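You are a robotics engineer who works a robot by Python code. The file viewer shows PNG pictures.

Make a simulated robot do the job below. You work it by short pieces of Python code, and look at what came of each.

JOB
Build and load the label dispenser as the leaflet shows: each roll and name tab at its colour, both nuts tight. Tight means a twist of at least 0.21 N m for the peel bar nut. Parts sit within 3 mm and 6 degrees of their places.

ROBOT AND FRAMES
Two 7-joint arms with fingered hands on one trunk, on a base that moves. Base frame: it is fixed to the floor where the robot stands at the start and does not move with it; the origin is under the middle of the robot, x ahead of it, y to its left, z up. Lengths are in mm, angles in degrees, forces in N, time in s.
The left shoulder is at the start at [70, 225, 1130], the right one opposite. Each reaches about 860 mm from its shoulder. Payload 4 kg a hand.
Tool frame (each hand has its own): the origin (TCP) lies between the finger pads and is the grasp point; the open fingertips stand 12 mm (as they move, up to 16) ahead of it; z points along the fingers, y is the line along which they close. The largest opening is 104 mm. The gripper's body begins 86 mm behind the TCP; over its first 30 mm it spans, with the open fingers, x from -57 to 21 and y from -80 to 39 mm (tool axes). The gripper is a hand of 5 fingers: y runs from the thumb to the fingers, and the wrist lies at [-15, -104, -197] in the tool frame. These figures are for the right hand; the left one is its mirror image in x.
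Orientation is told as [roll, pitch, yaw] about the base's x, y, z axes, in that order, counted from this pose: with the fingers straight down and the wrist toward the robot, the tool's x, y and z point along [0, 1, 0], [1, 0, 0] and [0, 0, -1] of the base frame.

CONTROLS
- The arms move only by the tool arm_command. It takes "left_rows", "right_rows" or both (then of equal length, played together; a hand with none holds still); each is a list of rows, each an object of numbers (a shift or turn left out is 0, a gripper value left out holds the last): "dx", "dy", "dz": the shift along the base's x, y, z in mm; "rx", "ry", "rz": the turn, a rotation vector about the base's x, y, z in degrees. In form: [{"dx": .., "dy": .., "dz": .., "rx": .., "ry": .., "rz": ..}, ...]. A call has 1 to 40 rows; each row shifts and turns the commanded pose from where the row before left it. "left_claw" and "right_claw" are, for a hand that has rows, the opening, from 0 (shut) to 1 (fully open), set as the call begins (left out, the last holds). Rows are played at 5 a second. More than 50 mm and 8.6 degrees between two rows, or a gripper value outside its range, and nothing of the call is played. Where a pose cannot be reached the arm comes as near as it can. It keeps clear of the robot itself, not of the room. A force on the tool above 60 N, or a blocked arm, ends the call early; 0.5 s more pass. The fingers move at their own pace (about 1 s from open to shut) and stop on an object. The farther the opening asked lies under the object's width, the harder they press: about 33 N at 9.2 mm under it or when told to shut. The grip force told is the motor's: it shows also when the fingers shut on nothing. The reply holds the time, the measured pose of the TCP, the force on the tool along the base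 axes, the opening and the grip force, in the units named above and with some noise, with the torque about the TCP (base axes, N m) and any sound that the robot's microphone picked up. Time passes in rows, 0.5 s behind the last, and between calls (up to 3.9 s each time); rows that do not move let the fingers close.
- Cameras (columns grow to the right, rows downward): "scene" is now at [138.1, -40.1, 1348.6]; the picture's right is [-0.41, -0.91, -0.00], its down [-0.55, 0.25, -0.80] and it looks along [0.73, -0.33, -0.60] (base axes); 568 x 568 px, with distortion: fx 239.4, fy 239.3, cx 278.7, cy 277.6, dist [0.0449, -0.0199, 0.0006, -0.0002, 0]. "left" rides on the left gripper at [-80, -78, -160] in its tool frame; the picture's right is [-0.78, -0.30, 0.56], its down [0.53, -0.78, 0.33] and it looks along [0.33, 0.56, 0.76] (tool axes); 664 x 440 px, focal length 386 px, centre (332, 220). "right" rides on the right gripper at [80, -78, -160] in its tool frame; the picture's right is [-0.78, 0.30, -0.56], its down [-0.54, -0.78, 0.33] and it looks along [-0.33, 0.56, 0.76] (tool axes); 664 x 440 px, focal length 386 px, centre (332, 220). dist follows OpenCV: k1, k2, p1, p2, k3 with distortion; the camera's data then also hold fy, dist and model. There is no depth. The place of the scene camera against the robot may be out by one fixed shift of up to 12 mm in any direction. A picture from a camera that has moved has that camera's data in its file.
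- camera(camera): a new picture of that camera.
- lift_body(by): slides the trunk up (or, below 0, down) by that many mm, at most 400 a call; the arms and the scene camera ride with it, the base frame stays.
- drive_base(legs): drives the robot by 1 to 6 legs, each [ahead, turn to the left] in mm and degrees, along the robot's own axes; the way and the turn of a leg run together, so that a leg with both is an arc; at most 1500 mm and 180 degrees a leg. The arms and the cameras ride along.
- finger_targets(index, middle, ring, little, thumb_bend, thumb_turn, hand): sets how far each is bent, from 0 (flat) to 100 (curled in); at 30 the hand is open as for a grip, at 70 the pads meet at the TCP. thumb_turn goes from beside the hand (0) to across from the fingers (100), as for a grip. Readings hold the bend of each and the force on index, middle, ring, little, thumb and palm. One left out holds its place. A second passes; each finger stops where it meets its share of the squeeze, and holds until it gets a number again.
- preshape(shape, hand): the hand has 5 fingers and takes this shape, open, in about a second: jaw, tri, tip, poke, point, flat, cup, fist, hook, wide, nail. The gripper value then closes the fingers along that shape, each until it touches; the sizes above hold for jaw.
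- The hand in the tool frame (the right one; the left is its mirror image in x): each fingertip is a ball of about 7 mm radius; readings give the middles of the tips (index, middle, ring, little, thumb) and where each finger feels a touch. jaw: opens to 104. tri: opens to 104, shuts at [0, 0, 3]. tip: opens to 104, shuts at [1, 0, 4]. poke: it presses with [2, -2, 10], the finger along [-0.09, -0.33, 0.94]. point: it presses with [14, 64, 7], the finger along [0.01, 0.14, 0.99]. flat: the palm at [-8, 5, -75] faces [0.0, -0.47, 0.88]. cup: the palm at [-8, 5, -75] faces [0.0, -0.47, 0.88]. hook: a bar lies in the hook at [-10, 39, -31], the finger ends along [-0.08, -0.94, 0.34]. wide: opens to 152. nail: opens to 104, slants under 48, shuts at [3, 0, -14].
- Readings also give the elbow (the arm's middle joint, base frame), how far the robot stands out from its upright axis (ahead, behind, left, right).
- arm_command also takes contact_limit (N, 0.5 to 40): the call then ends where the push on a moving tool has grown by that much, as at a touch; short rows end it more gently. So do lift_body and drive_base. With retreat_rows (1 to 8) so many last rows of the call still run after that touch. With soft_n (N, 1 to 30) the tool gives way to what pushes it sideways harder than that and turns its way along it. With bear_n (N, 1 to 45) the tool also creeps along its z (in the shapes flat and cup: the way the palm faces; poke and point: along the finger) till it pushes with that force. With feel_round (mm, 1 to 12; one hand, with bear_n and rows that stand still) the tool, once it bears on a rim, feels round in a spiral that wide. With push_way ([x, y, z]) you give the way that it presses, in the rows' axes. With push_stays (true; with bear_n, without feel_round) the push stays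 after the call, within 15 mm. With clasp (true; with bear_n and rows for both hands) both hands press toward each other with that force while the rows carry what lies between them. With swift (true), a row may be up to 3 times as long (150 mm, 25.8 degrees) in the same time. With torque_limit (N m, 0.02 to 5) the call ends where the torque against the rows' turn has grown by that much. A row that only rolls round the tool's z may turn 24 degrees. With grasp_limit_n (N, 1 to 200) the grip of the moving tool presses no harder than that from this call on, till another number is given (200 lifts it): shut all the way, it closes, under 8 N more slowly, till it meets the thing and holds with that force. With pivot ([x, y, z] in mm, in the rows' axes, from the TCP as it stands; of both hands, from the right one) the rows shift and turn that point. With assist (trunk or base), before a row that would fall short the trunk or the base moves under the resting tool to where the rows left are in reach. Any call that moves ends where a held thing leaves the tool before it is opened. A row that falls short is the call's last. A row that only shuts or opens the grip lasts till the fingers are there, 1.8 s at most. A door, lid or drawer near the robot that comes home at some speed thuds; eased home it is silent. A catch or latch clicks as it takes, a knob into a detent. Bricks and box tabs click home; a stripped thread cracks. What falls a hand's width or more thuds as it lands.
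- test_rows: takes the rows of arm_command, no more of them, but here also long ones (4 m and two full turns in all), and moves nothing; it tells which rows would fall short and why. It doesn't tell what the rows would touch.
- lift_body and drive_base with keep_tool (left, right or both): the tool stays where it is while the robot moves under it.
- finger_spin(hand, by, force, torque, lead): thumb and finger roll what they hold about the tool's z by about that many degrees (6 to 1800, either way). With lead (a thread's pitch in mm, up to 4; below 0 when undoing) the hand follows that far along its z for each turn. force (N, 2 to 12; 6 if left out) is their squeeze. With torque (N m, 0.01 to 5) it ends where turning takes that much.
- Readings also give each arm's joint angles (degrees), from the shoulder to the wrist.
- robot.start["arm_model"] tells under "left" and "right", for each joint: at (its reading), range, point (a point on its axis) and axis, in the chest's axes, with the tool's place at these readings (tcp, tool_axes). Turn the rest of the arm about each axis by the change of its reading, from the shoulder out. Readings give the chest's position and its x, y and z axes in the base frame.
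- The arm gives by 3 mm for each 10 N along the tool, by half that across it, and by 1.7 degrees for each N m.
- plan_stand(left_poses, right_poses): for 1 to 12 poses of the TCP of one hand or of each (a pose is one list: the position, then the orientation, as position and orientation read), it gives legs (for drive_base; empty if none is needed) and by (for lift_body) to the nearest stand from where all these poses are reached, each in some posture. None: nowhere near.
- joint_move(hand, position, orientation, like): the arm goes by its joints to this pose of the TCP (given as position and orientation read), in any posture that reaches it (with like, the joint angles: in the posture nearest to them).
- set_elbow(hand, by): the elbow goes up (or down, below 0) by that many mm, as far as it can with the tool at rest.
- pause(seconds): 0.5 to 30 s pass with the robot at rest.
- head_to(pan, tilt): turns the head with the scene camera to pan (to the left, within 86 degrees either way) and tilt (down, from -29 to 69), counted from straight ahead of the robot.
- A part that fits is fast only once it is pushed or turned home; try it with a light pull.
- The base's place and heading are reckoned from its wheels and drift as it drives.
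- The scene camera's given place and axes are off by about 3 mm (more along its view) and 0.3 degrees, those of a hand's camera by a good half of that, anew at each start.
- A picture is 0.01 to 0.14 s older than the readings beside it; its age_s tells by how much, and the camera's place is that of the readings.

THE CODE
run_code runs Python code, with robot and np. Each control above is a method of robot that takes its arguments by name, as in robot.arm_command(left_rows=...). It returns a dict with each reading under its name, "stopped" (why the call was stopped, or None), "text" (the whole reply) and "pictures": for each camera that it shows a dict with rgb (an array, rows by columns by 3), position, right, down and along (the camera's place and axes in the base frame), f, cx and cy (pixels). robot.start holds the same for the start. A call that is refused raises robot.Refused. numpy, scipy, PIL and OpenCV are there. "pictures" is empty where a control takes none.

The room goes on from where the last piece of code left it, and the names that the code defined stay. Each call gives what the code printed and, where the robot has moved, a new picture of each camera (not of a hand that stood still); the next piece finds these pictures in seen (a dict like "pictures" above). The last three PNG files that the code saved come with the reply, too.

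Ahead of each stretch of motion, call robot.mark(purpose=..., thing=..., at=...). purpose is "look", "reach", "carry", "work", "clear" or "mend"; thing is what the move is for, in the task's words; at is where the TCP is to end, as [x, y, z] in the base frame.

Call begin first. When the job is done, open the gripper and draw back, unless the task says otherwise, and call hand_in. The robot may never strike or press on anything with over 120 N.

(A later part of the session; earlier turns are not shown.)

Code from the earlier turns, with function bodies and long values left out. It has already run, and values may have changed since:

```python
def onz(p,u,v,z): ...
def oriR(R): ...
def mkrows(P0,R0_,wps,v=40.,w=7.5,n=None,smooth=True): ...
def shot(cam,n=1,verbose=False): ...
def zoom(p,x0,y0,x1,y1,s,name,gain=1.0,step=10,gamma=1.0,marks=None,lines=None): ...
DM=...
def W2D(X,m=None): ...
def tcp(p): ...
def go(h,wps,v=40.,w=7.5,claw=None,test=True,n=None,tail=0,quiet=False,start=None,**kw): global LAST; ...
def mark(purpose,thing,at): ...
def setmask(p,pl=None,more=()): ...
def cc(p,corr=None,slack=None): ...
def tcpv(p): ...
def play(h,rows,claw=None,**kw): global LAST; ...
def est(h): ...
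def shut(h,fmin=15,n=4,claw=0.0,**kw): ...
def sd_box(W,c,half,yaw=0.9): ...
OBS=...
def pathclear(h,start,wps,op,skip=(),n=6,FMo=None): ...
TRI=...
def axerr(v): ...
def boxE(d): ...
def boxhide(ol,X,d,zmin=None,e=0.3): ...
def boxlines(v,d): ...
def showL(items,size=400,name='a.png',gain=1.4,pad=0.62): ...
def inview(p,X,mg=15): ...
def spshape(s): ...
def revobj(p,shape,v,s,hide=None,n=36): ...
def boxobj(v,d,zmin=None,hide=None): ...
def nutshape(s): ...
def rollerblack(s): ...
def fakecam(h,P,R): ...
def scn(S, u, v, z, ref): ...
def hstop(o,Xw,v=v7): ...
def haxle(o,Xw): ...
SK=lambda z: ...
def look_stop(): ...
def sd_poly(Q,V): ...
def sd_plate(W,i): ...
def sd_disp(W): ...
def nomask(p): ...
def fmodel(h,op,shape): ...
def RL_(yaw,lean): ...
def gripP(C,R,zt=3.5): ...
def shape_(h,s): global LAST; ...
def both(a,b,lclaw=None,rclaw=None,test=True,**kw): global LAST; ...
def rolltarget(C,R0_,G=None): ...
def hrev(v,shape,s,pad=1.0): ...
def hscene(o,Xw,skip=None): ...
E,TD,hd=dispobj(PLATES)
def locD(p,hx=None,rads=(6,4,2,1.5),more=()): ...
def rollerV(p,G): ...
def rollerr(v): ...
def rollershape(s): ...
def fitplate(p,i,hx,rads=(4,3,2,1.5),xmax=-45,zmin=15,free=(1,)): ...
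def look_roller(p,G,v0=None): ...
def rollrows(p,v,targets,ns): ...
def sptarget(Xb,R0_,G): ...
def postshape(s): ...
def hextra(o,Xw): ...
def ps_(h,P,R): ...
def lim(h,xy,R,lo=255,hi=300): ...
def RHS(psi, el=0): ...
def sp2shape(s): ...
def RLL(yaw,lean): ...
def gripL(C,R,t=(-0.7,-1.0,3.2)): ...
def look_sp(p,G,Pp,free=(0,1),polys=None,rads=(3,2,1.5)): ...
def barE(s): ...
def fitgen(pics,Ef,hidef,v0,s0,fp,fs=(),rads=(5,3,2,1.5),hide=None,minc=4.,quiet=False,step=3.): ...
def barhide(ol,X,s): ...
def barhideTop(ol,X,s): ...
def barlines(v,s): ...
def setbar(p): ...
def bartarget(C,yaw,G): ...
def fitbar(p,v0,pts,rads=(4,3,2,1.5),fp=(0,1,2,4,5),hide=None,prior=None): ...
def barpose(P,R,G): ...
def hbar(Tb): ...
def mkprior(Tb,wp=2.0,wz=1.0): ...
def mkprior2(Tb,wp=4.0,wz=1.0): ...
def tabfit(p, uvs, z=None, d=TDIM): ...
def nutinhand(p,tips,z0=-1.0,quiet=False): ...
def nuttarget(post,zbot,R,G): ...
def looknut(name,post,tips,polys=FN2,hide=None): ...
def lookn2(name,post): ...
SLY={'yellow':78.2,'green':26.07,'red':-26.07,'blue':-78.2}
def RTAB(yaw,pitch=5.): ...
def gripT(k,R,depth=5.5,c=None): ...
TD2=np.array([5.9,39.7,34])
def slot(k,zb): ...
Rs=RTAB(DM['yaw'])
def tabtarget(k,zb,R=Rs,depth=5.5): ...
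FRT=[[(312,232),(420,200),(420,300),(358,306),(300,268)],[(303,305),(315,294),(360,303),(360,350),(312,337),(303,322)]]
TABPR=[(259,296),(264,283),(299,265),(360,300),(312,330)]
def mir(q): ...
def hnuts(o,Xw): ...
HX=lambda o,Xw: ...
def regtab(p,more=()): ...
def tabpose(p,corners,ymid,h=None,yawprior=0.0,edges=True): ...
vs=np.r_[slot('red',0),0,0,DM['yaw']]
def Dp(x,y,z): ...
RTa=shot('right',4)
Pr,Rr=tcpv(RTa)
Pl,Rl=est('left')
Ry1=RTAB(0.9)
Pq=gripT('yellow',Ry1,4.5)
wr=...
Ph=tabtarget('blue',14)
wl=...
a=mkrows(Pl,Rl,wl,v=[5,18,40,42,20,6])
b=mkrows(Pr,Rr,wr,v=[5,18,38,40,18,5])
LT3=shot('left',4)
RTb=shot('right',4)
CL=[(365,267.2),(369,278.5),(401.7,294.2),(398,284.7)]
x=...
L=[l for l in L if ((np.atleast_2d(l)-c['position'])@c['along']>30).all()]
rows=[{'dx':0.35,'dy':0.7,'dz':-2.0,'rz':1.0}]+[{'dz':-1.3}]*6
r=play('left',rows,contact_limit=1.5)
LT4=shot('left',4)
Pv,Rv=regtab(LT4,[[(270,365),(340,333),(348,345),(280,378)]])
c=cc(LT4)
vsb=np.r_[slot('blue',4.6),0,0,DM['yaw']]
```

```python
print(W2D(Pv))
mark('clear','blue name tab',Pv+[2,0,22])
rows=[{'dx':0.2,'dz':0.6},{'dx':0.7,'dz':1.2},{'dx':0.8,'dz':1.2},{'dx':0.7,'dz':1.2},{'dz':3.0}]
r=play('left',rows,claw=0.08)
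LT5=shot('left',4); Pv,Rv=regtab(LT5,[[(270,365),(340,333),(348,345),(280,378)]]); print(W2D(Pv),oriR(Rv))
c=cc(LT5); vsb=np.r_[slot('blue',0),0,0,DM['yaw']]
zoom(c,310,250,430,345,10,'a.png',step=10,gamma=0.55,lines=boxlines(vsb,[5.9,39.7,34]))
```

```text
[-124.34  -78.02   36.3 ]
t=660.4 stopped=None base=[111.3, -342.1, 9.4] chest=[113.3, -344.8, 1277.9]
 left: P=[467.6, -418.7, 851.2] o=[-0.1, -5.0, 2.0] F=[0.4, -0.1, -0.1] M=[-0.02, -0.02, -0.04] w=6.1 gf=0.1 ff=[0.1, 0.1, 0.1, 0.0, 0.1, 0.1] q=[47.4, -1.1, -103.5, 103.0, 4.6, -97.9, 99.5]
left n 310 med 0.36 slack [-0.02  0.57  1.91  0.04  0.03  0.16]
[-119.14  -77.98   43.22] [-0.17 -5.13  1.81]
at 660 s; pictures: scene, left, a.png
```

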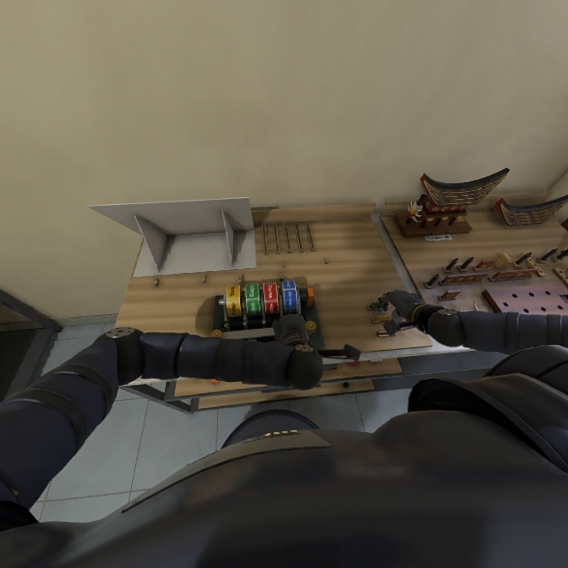

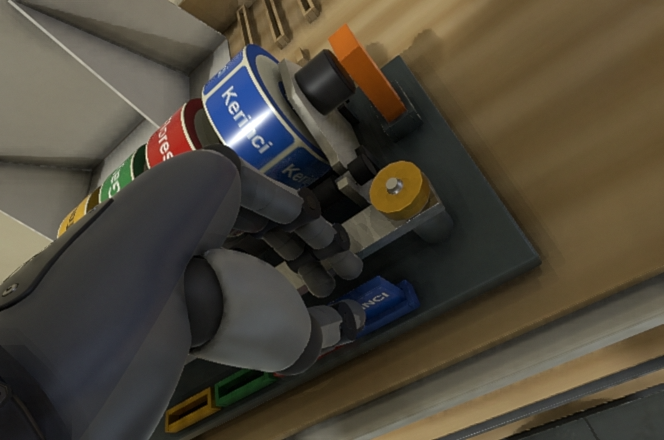

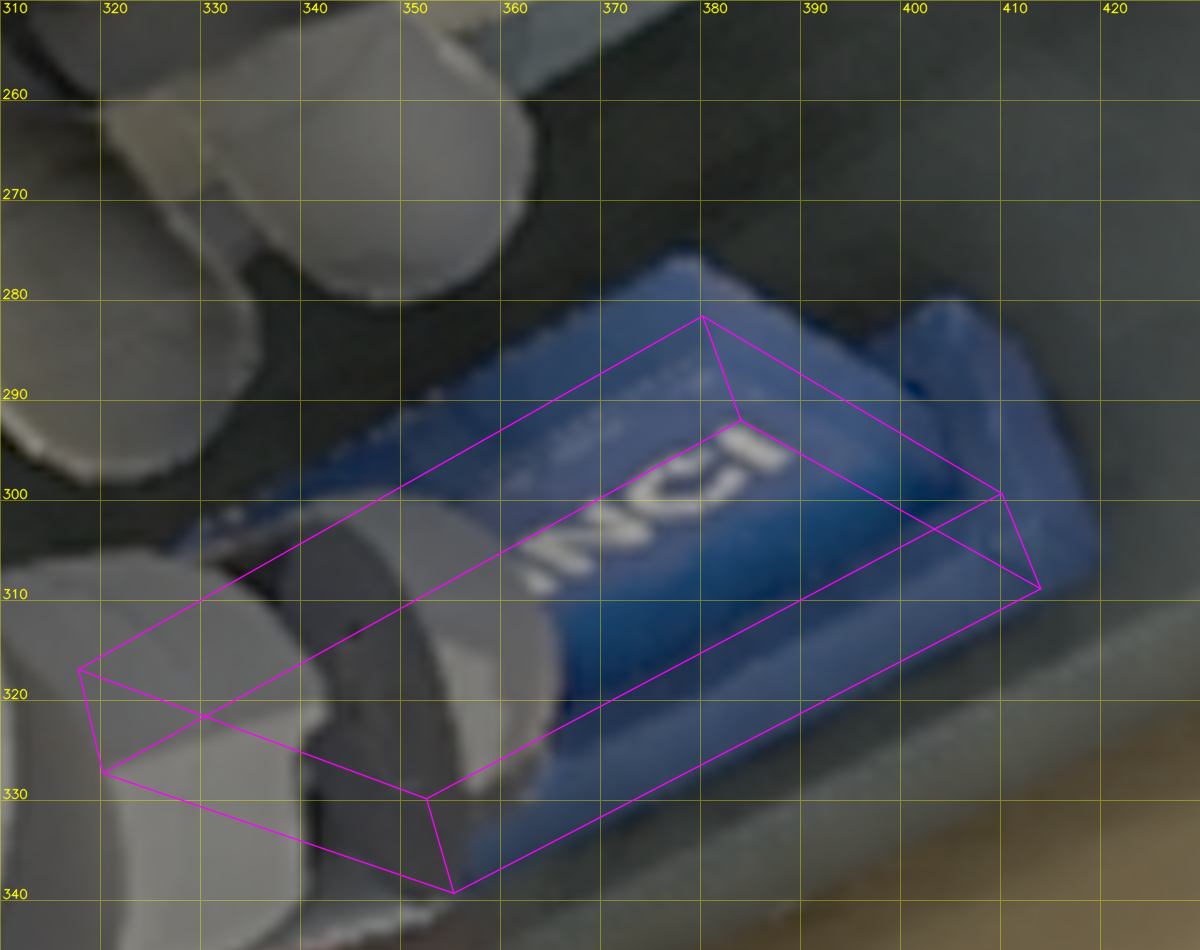

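```python
LT5['slack']=np.array(LT4['slack'])
setmask(LT5,TRI,[mir(q) for q in FRT+[TABPR]]+[[(270,365),(340,333),(348,345),(280,378)],[(320,300),(378,270),(412,295),(360,335)]]); locD(LT5,HX,rads=(4,3,2,1.5)); Pv,Rv=tcpv(LT5); print(W2D(Pv),oriR(Rv))
c=cc(LT5); L=list(E@TD[1].T+TD[0]); L=[l for l in L if ((np.atleast_2d(l)-c['position'])@c['along']>30).all()]
zoom(c,310,250,430,345,10,'a.png',step=10,gamma=0.55,lines=boxlines(vsb,[5.9,39.7,34])+L)
zoom(c,150,20,560,440,3,'b.png',step=0,gamma=0.65,lines=L)
for z in (839,841,843): print(z,W2D(onz(c,378.5,275,z))-[DM['tx']+2.95,SLY['blue']-19.85,0])
```

```text
left n 340 med 0.23 slack [ 1.51  2.68 -0.18 -0.12 -0.1   0.2 ]
[-122.71  -78.21   43.09] [-0.   -5.06  1.91]
839 [ 1.04  0.1  32.14]
841 [-0.1  -0.67 34.14]
843 [-1.24 -1.44 36.14]
at 660 s; pictures: a.png, b.png
```

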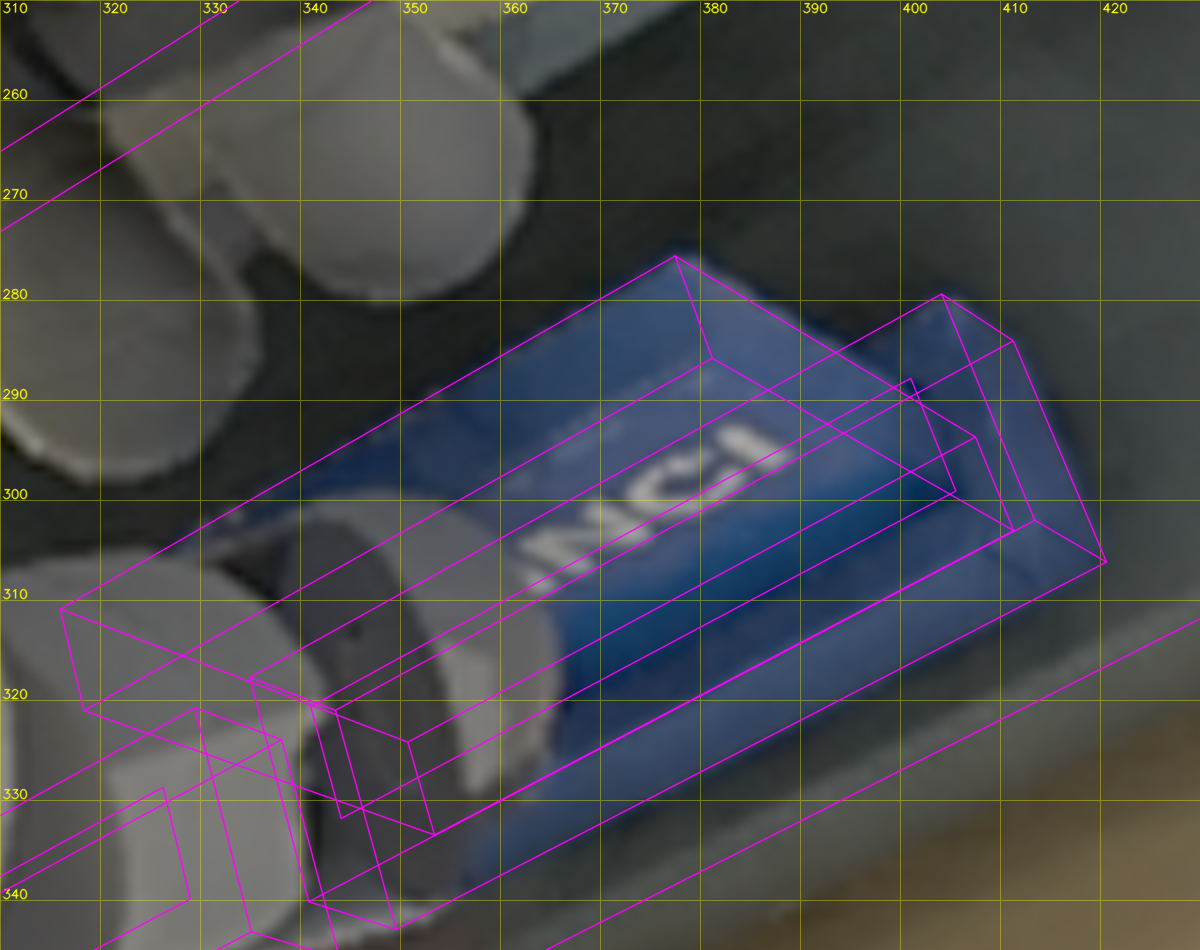

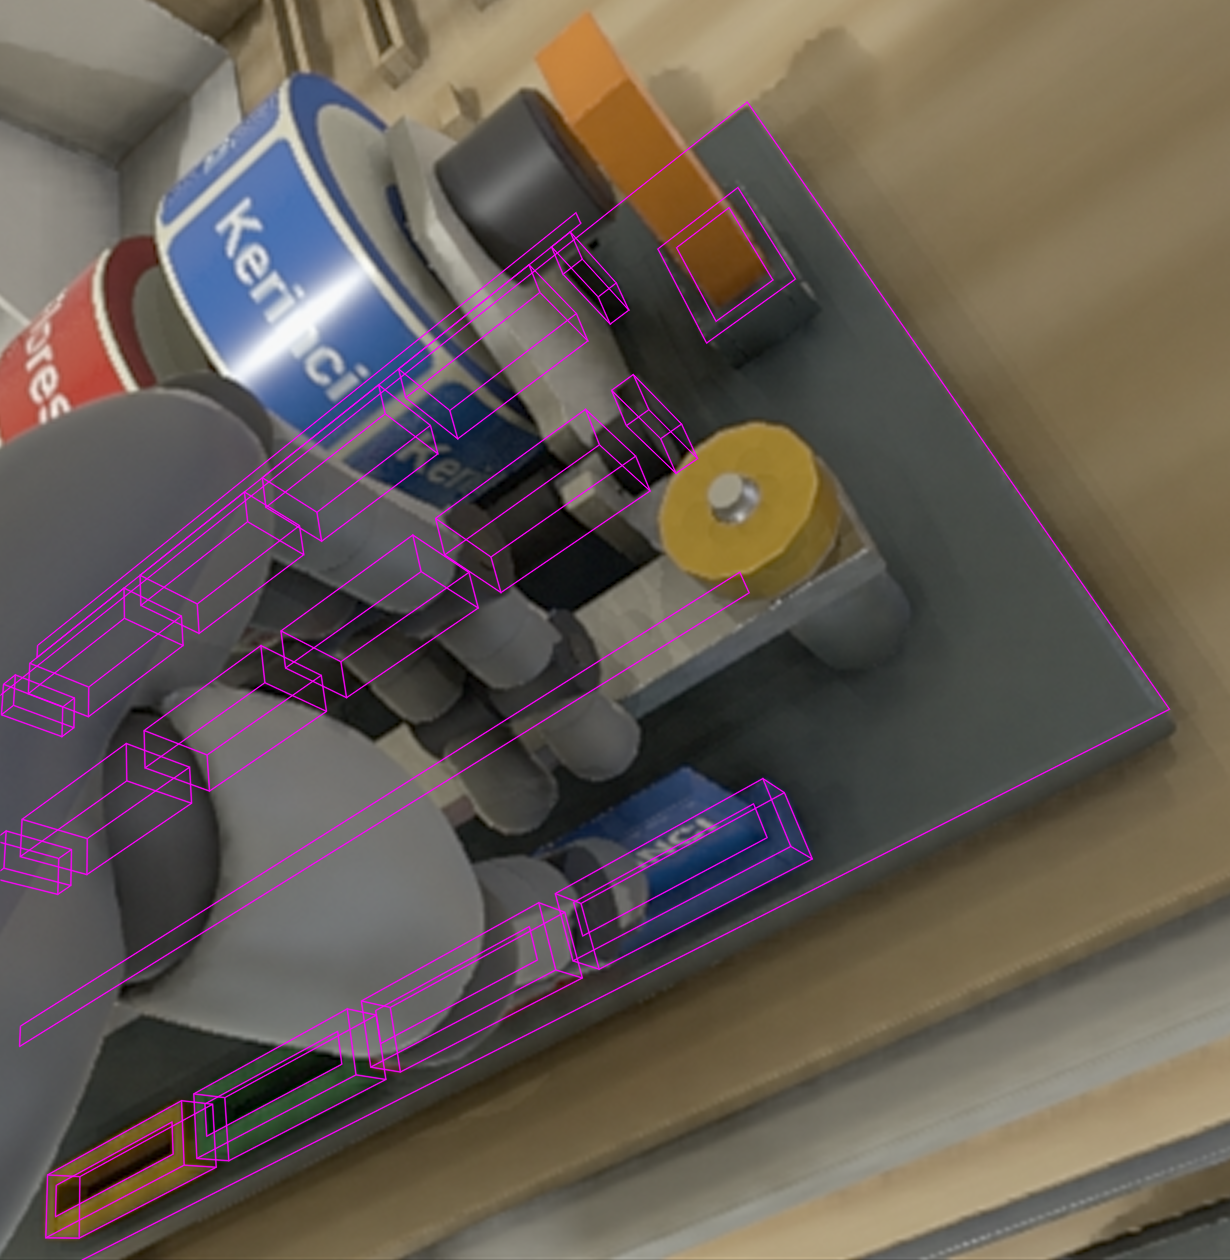

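```python
OBS['tblue']=lambda W:sd_box(W,slot('blue',17),(3,20,17))
cY=[(291,269.5),(351.3,307),(348.7,315.7),(287,279)]
P,R=tcp(RTb)
for z in (None,826.6):
    x=tabfit(RTb,cY,z,TD2); d=gripT('yellow',R,4.8,c=x)-P; print('  right to go',d,P,oriR(R))
x=tabfit(RTb,cY,826.0,TD2); d=gripT('yellow',R,4.8,c=x)-P; print(d)
Pl,Rl=tcpv(LT5)
wl=[(Pl+[-1,0,10],Rl),(Pl+[-14,30,36],Rl),(np.array([435,-200,900.]),Rs),(np.array([400,40,925.]),Rs)]
print(pathclear('left',(Pl,Rl),wl,25,FMo=fmodel('left',25,'tri')))
a=mkrows(Pl,Rl,wl,v=[10,22,42,42]); b=[{'dx':d[0]/3,'dy':d[1]/3,'dz':d[2]/3}]*3
mark('clear','blue name tab',(400,40,925))
r=both(a[:1],b[:1],test=False) if False else None
r=play('left',a[:1])
r=both(a[1:],b,lclaw=0.3)
mark('reach','yellow name tab',P+d)
r=shut('right',fmin=7,n=5,grasp_limit_n=10)
RTc=shot('right',4); S29=shot('scene',4)
zoom(RTc,240,220,400,370,7,'a.png',step=10,gamma=0.7); zoom(S29,200,275,340,370,9,'b.png',step=0,gamma=0.7)
```

```text
[ 526.46 -695.95  823.82    0.61] 0.61
  right to go [ 1.69 -0.36 -7.58] [ 525.25 -695.58  830.25] [-0.12 -4.94  0.93]
[ 524.85 -694.63  826.59    0.84] 0.87
  right to go [ 0.08  0.97 -4.8 ] [ 525.25 -695.58  830.25] [-0.12 -4.94  0.93]
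[ 525.2  -694.91  826.      0.79] 0.81
[ 0.43  0.69 -5.4 ]
(-0.4, 'bar', 6, 0, np.float64(0.17))
t=661.0 stopped=None base=[111.3, -342.1, 9.4] chest=[113.3, -344.9, 1277.9]
 left: P=[468.9, -418.1, 856.3] o=[-0.1, -5.0, 2.0] F=[0.6, -0.4, 0.2] M=[-0.01, 0.0, 0.0] w=9.5 gf=0.1 ff=[0.0, 0.0, 0.0, 0.1, 0.1, 0.1] q=[47.7, -1.0, -103.0, 103.8, 4.9, -98.6, 99.2]
t=664.4 stopped=None base=[111.3, -342.1, 9.4] chest=[113.2, -345.9, 1279.4]
 left: P=[401.5, 40.9, 925.5] o=[0.0, -4.9, 0.8] F=[-0.3, 0.0, 0.5] M=[0.0, 0.0, 0.01] w=31.4 gf=0.0 ff=[0.1, 0.0, 0.0, 0.0, 0.1, 0.1] q=[61.2, 97.1, -106.4, 137.6, 5.8, -35.5, 77.4]
 right: P=[524.6, -692.9, 826.8] o=[0.0, -4.9, 1.0] F=[-0.8, -0.5, -0.7] M=[0.0, -0.01, 0.01] w=25.0 gf=0.1 ff=[0.0, 0.1, 0.1, 0.0, 0.0, 0.1] q=[-37.3, 80.7, -16.2, 119.0, -10.3, -36.7, 95.9]
t=666.7 stopped=None base=[111.3, -342.1, 9.4] chest=[112.2, -344.8, 1279.4]
 right: P=[524.2, -692.8, 827.0] o=[0.0, -4.9, 1.0] F=[-0.3, -0.2, -0.2] M=[-0.02, 0.01, -0.01] w=2.8 gf=10.0 ff=[4.5, 4.0, 0.0, 0.0, 8.5, 0.0] q=[-37.3, 80.7, -16.2, 119.0, -10.3, -36.7, 95.9]
  tips [[9.6, 8.5, 3.9], [-9.2, 9.0, 4.1], [-24.9, -5.9, -64.0], [-35.9, -7.6, -68.8], [-0.5, -7.9, 3.3]]
   left_mean force : [0.07, -0.03, 0.05]
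   right_mean force : [-0.01, 0.01, 0.1]
   right_touch : [[8.9, 3.5, 2.3], [-9.9, 4.0, 3.0], None, None, [-0.2, -3.0, 3.1]]
at 667 s; pictures: scene, right, left, a.png, b.png
```

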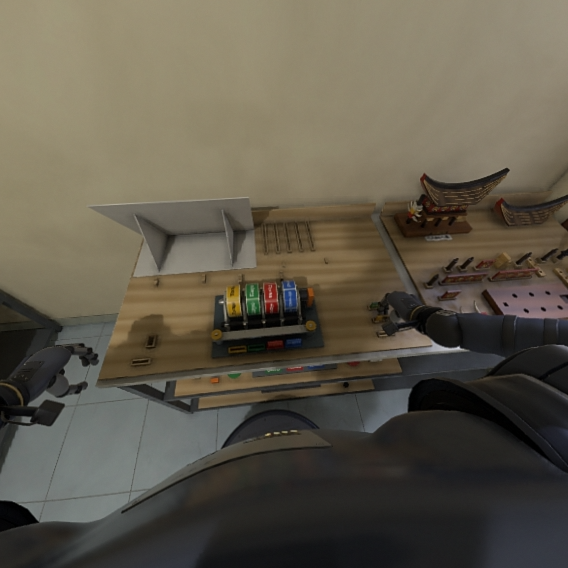

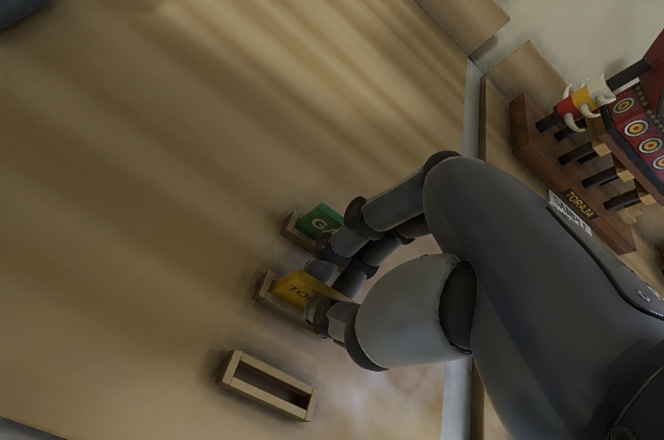

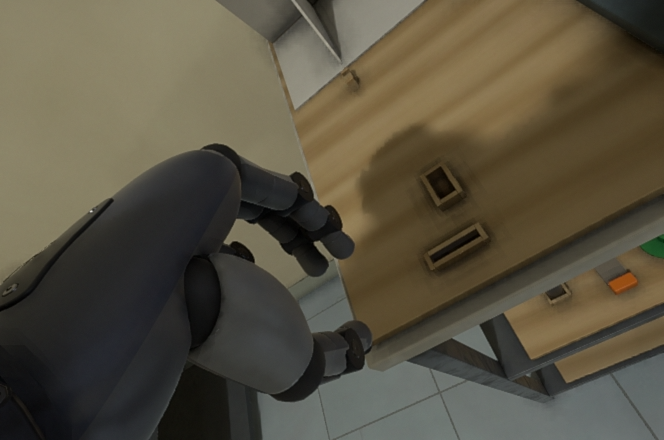

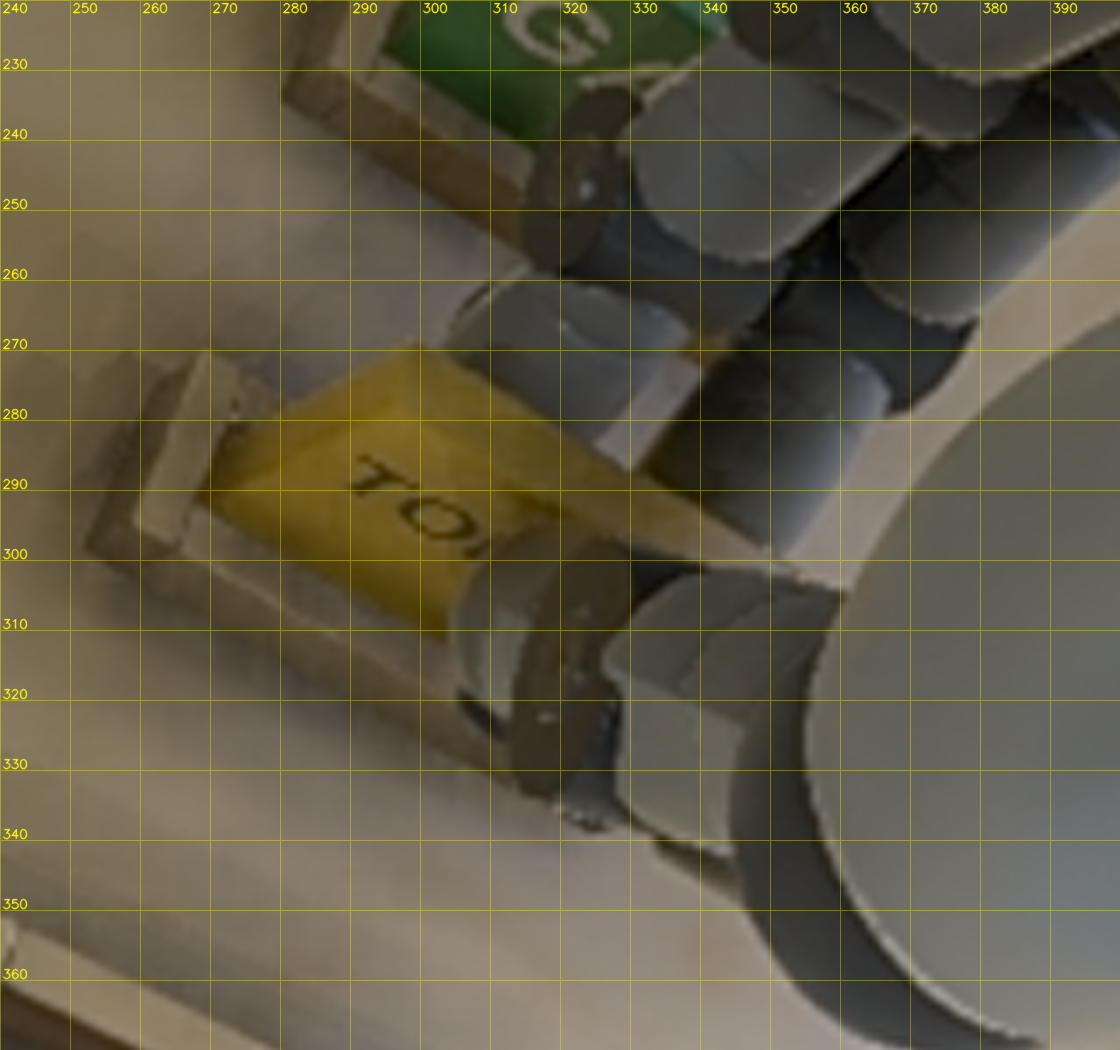

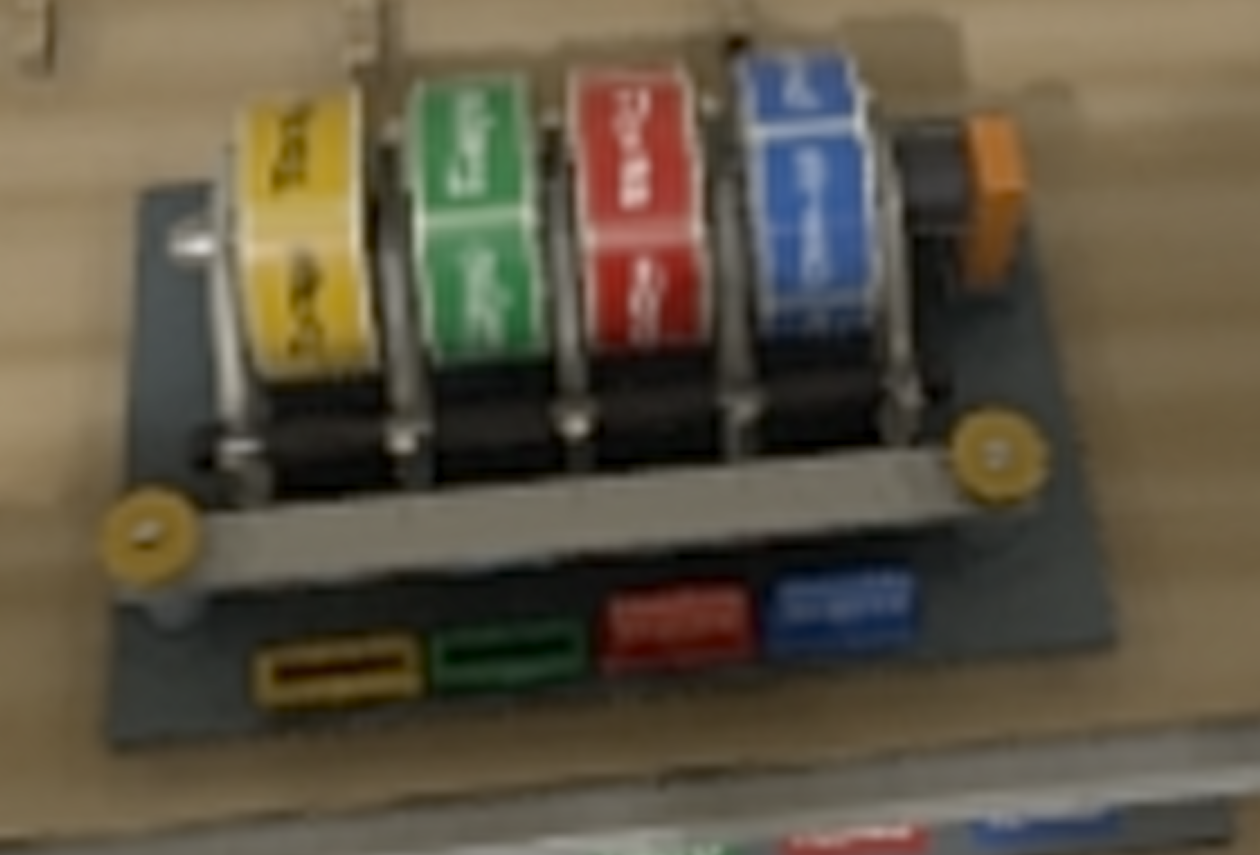

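```python
OBS.pop('tyellow',None)
Pr,Rr=est('right'); Rs2=RTAB(DM['yaw']-0.5)
Ph=tabtarget('yellow',14,Rs2)+[-1.0,0,0]; print(Ph)
wr=[(Pr+[0,0,13],Rr),(Pr+[-12,20,36],Rs2),(np.array([462,-520,881.]),Rs2),(np.array([458,-320,882.]),Rs2),(Ph+[-1,-4,14],Rs2),(Ph,Rs2)]
print(pathclear('right',(Pr,Rr),wr,2,FMo=fmodel('right',2,'tri')))
mark('carry','yellow name tab to the yellow slot',Ph)
r=go('right',wr,v=[5,18,42,42,26,6],start=(Pr,Rr))
RTd=shot('right',4); print(np.array(r['right_fingertips'])[[0,1,4]])
zoom(RTd,230,240,360,350,9,'a.png',step=10,gamma=0.6)
```

```text
[ 462.57 -261.97  853.02]
(6.3, 'bar', 0, 5, np.float64(1.0))
t=671.1 stopped=None base=[111.3, -342.1, 9.4] chest=[112.3, -344.4, 1279.6]
 right: P=[464.3, -261.6, 850.8] o=[-0.1, -5.1, 0.3] F=[0.4, 0.7, -0.2] M=[0.0, 0.03, 0.03] w=2.3 gf=10.2 ff=[4.3, 4.5, 0.0, 0.0, 8.8, 0.0] q=[2.0, 3.6, -59.7, 112.7, -35.1, -92.5, 61.6]
  true [ 463.72 -263.38  850.49] [-0.12 -5.02  0.32] err [ 1.15 -1.41 -2.53]
   right_touch [[7.7, 3.2, 3.8], [-8.9, 2.3, 2.8], None, None, [-1.2, -2.9, 2.8]]
[[ 7.9  8.4  3.4]
 [-9.5  8.2  3.6]
 [-0.6 -7.7  3.1]]
at 671 s; pictures: scene, right, a.png
```

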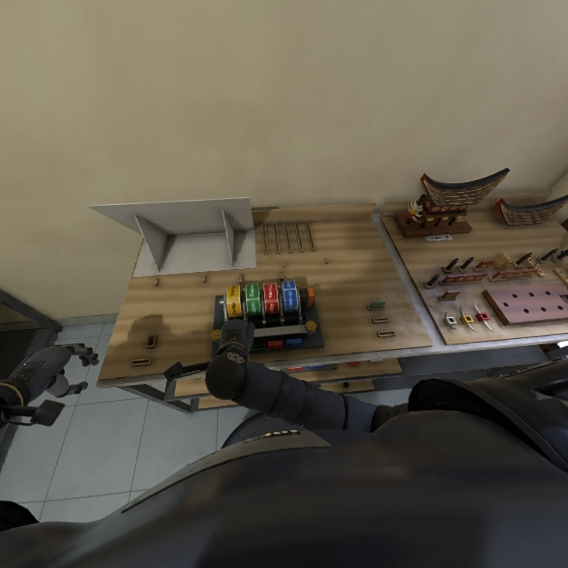

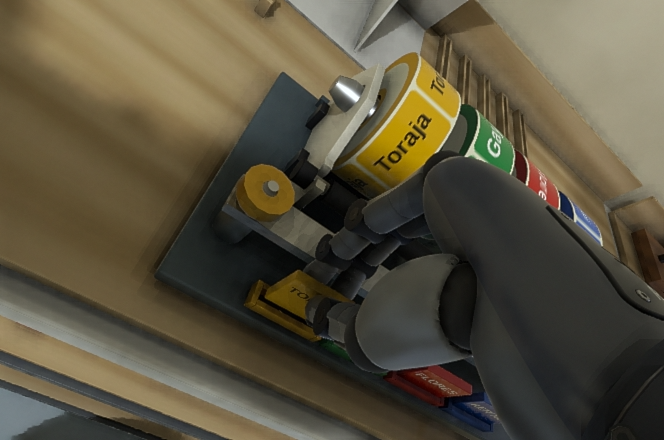

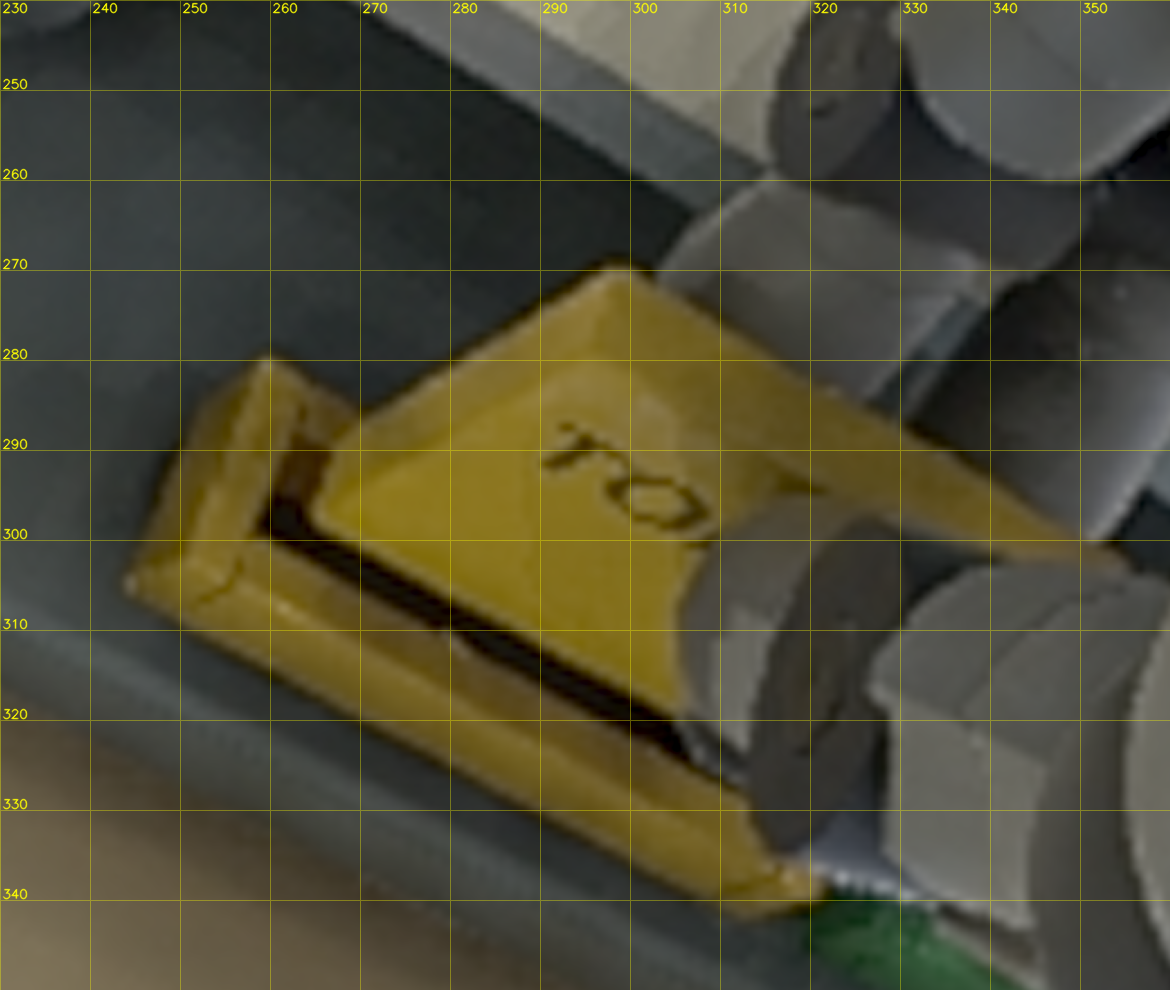

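```python
REDP=[(385,372),(415,362),(500,400),(500,435),(440,410)]
Pv,Rv=regtab(RTd,[REDP]); print(W2D(Pv),oriR(Rv))
CY=[(298.7,268.7),(294.8,279),(264,297.7),(267,288.3)]
for ym in (-0.6,0.2):
    x=tabpose(RTd,CY,ym,34); print('   bottom in D',W2D(x[:3])-[DM['tx'],SLY['yellow'],0],'top over TCP',x[2]+34-Pv[2])
c=cc(RTd); L=list(E@TD[1].T+TD[0]); L=[l for l in L if ((np.atleast_2d(l)-c['position'])@c['along']>30).all()]
zoom(c,230,240,360,350,9,'a.png',step=0,gamma=0.6,lines=L+boxlines(x,[5.9,39.7,34]))
zoom(c,130,40,520,440,3,'b.png',step=0,gamma=0.65,lines=L+boxlines(vs,[5.9,39.7,34])+boxlines(vsb,[5.9,39.7,34]))
```

```text
right n 296 med 0.25 slack [-1.74 -0.9  -1.3   0.14  0.2   0.01]
[-122.71   78.75   44.39] [-0.23 -5.24  0.32]
tab [ 463.81 -263.48  818.33   -1.04   -0.63    1.4 ] pinch in tab [-0.    1.53 29.31] res [ 0.1  0.4  0.4  0.5 -0.   0.1  0.7  0.1]
   bottom in D [ 0.7  -1.52 11.47] top over TCP 1.0838021437052703
tab [ 464.5  -263.93  816.91   -0.86   -0.37    1.47] pinch in tab [-0.    2.04 30.81] res [ 0.1  0.5  0.4  0.4 -0.   0.1  0.7  0.1]
   bottom in D [ 1.38 -1.98 10.05] top over TCP -0.3391713851409577
at 671 s; pictures: a.png, b.png
```

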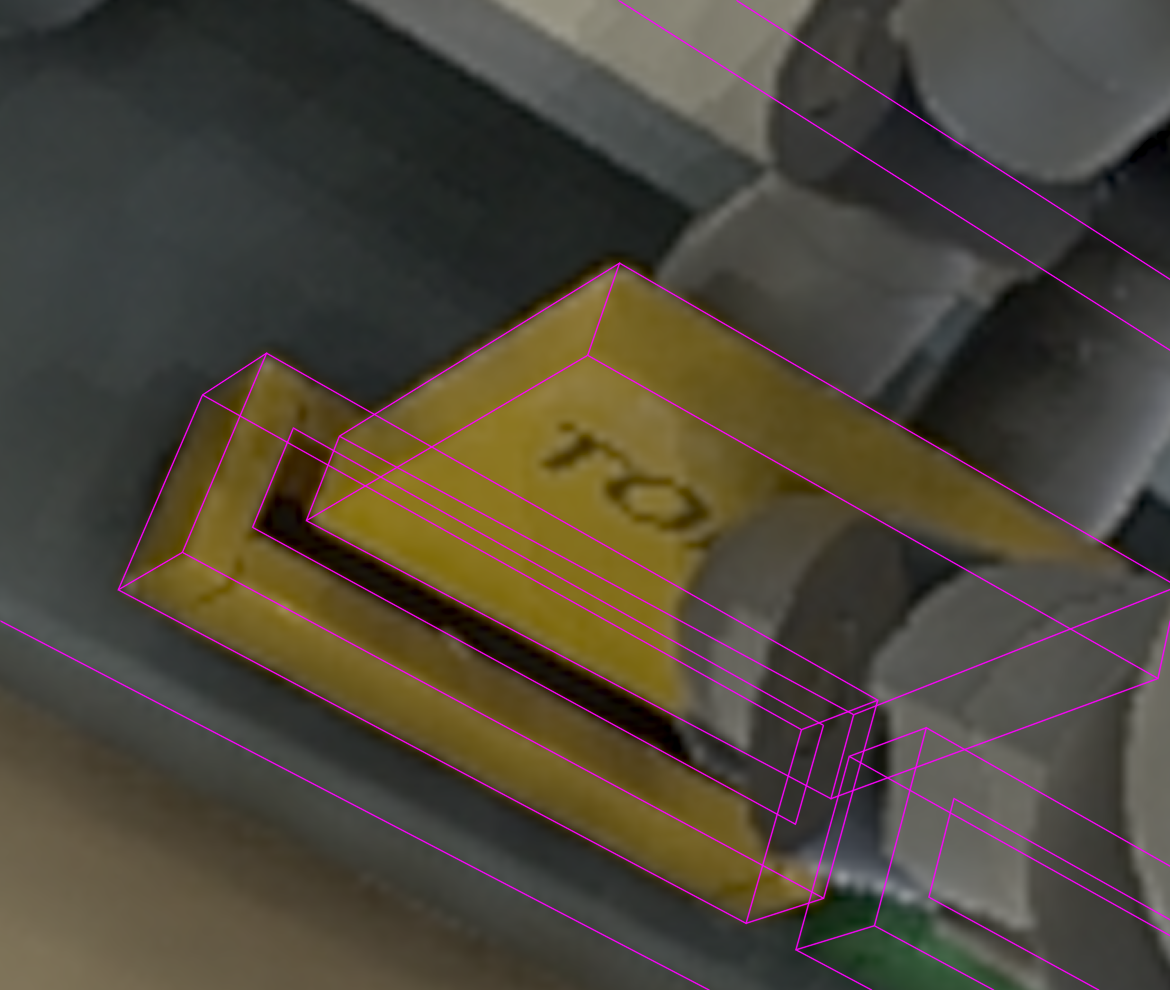

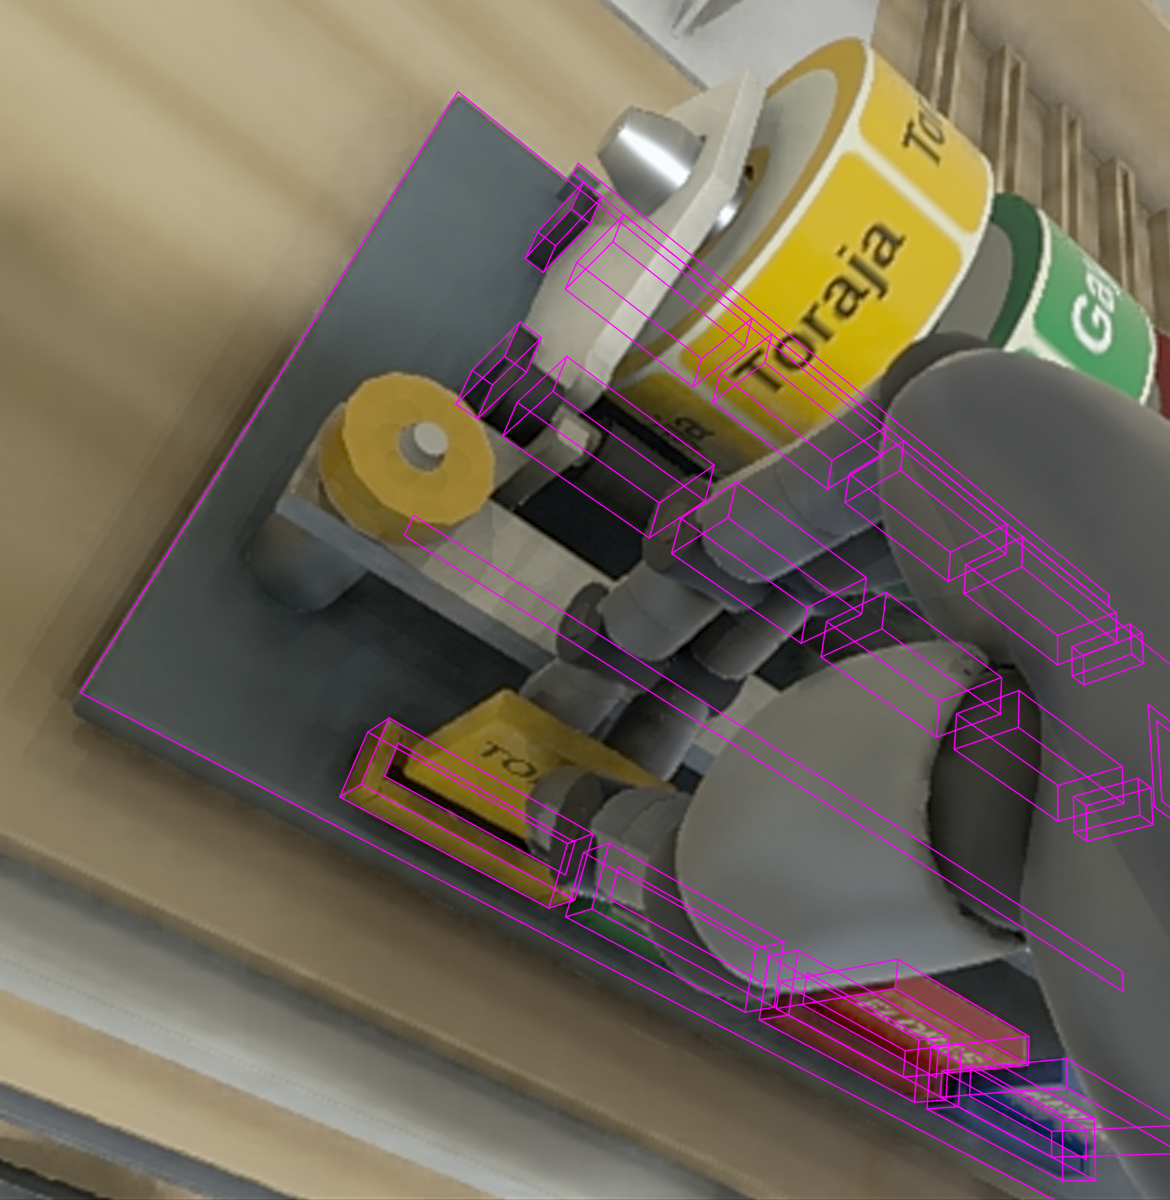

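```python
rows=[{'dx':-0.6,'dy':1.1,'dz':-0.1,'rz':-0.3},{'dx':-0.3,'dy':0.5,'dz':-0.6}]+[{'dz':-1.3}]*5
r=play('right',rows,contact_limit=1.5)
RTe=shot('right',4); RTe['slack']=np.array(RTd['slack']); Pv,Rv=regtab(RTe,[REDP]); print(W2D(Pv),oriR(Rv))
c=cc(RTe); vsy=np.r_[slot('yellow',4.2),0,0,DM['yaw']]
zoom(c,230,240,360,350,9,'a.png',step=10,gamma=0.6,lines=boxlines(vsy,[5.9,39.7,34]))
```

```text
t=673.2 stopped=stopped in row 7 (right hand): the force on the tool changed by as much as was asked; the commanded pose now lies on the row's line, as far along as the tool got base=[111.3, -342.1, 9.4] chest=[112.1, -344.6, 1279.6]
 right: P=[462.2, -260.7, 846.0] o=[-0.1, -5.1, 0.3] F=[0.3, -0.1, 0.5] M=[0.02, -0.04, 0.01] w=1.6 gf=10.4 ff=[4.6, 4.7, 0.1, 0.0, 9.0, 0.0] q=[1.8, 3.6, -59.8, 111.8, -35.3, -91.7, 62.1]
   right_touch : [[8.0, 1.8, 2.5], [-8.8, 3.1, 3.0], None, None, [-1.2, -2.5, 3.4]]
   stopped in row 7 (right hand) : the force on the tool changed by as much as was asked; the commanded pose now lies on the row's line, as far along as the tool got
right n 272 med 0.23 slack [-1.1  -0.63  0.85  0.11  0.16 -0.09]
[-123.5    80.05   38.9 ] [-0.21 -5.24  0.31]
at 673 s; pictures: scene, right, a.png
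```

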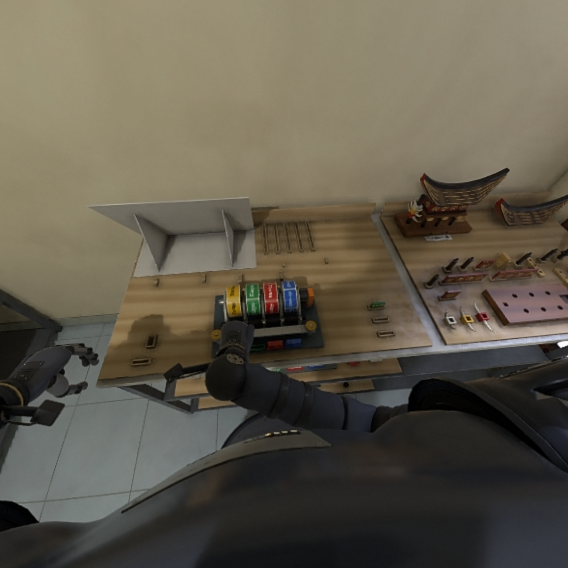

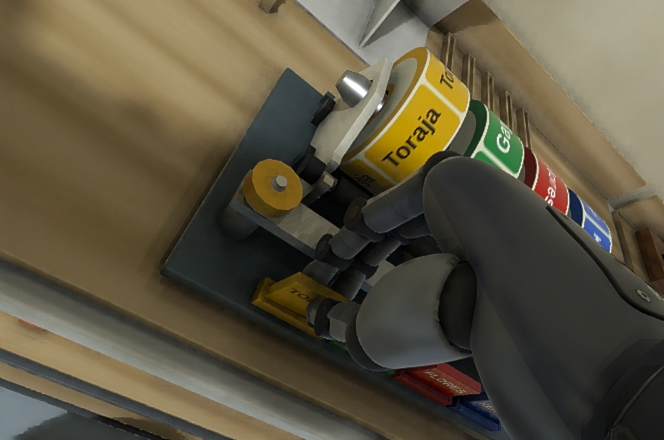

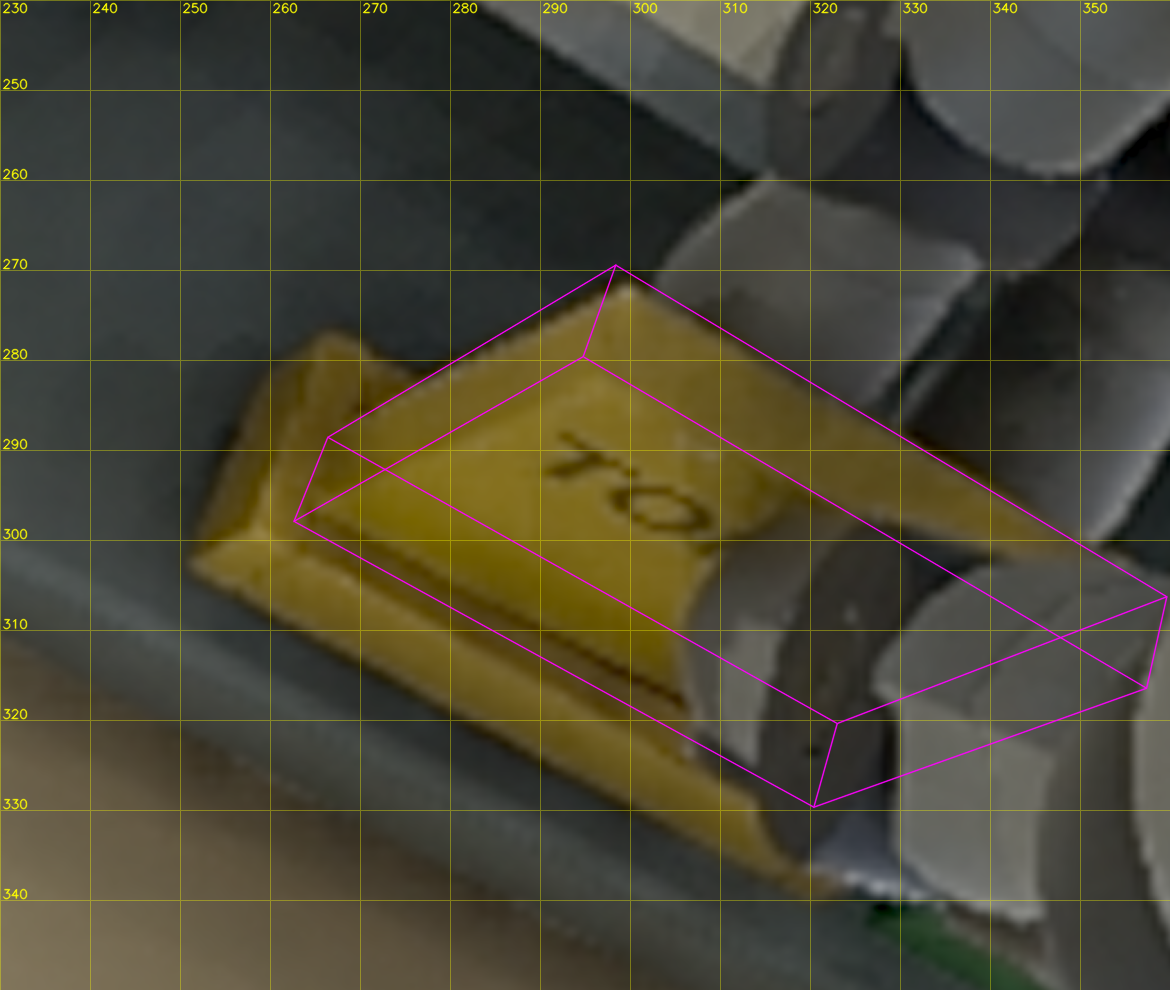

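```python
L=list(E@TD[1].T+TD[0]); L=[l for l in L if ((np.atleast_2d(l)-c['position'])@c['along']>30).all()]
RTe2=shot('right',10)
zoom(c,245,262,325,340,15,'a.png',step=5,gamma=0.8,lines=L)
zoom(RTe2,245,262,325,340,15,'b.png',step=0,gamma=0.9,gain=1.6)
```

```text
at 673 s; pictures: a.png, b.png
```

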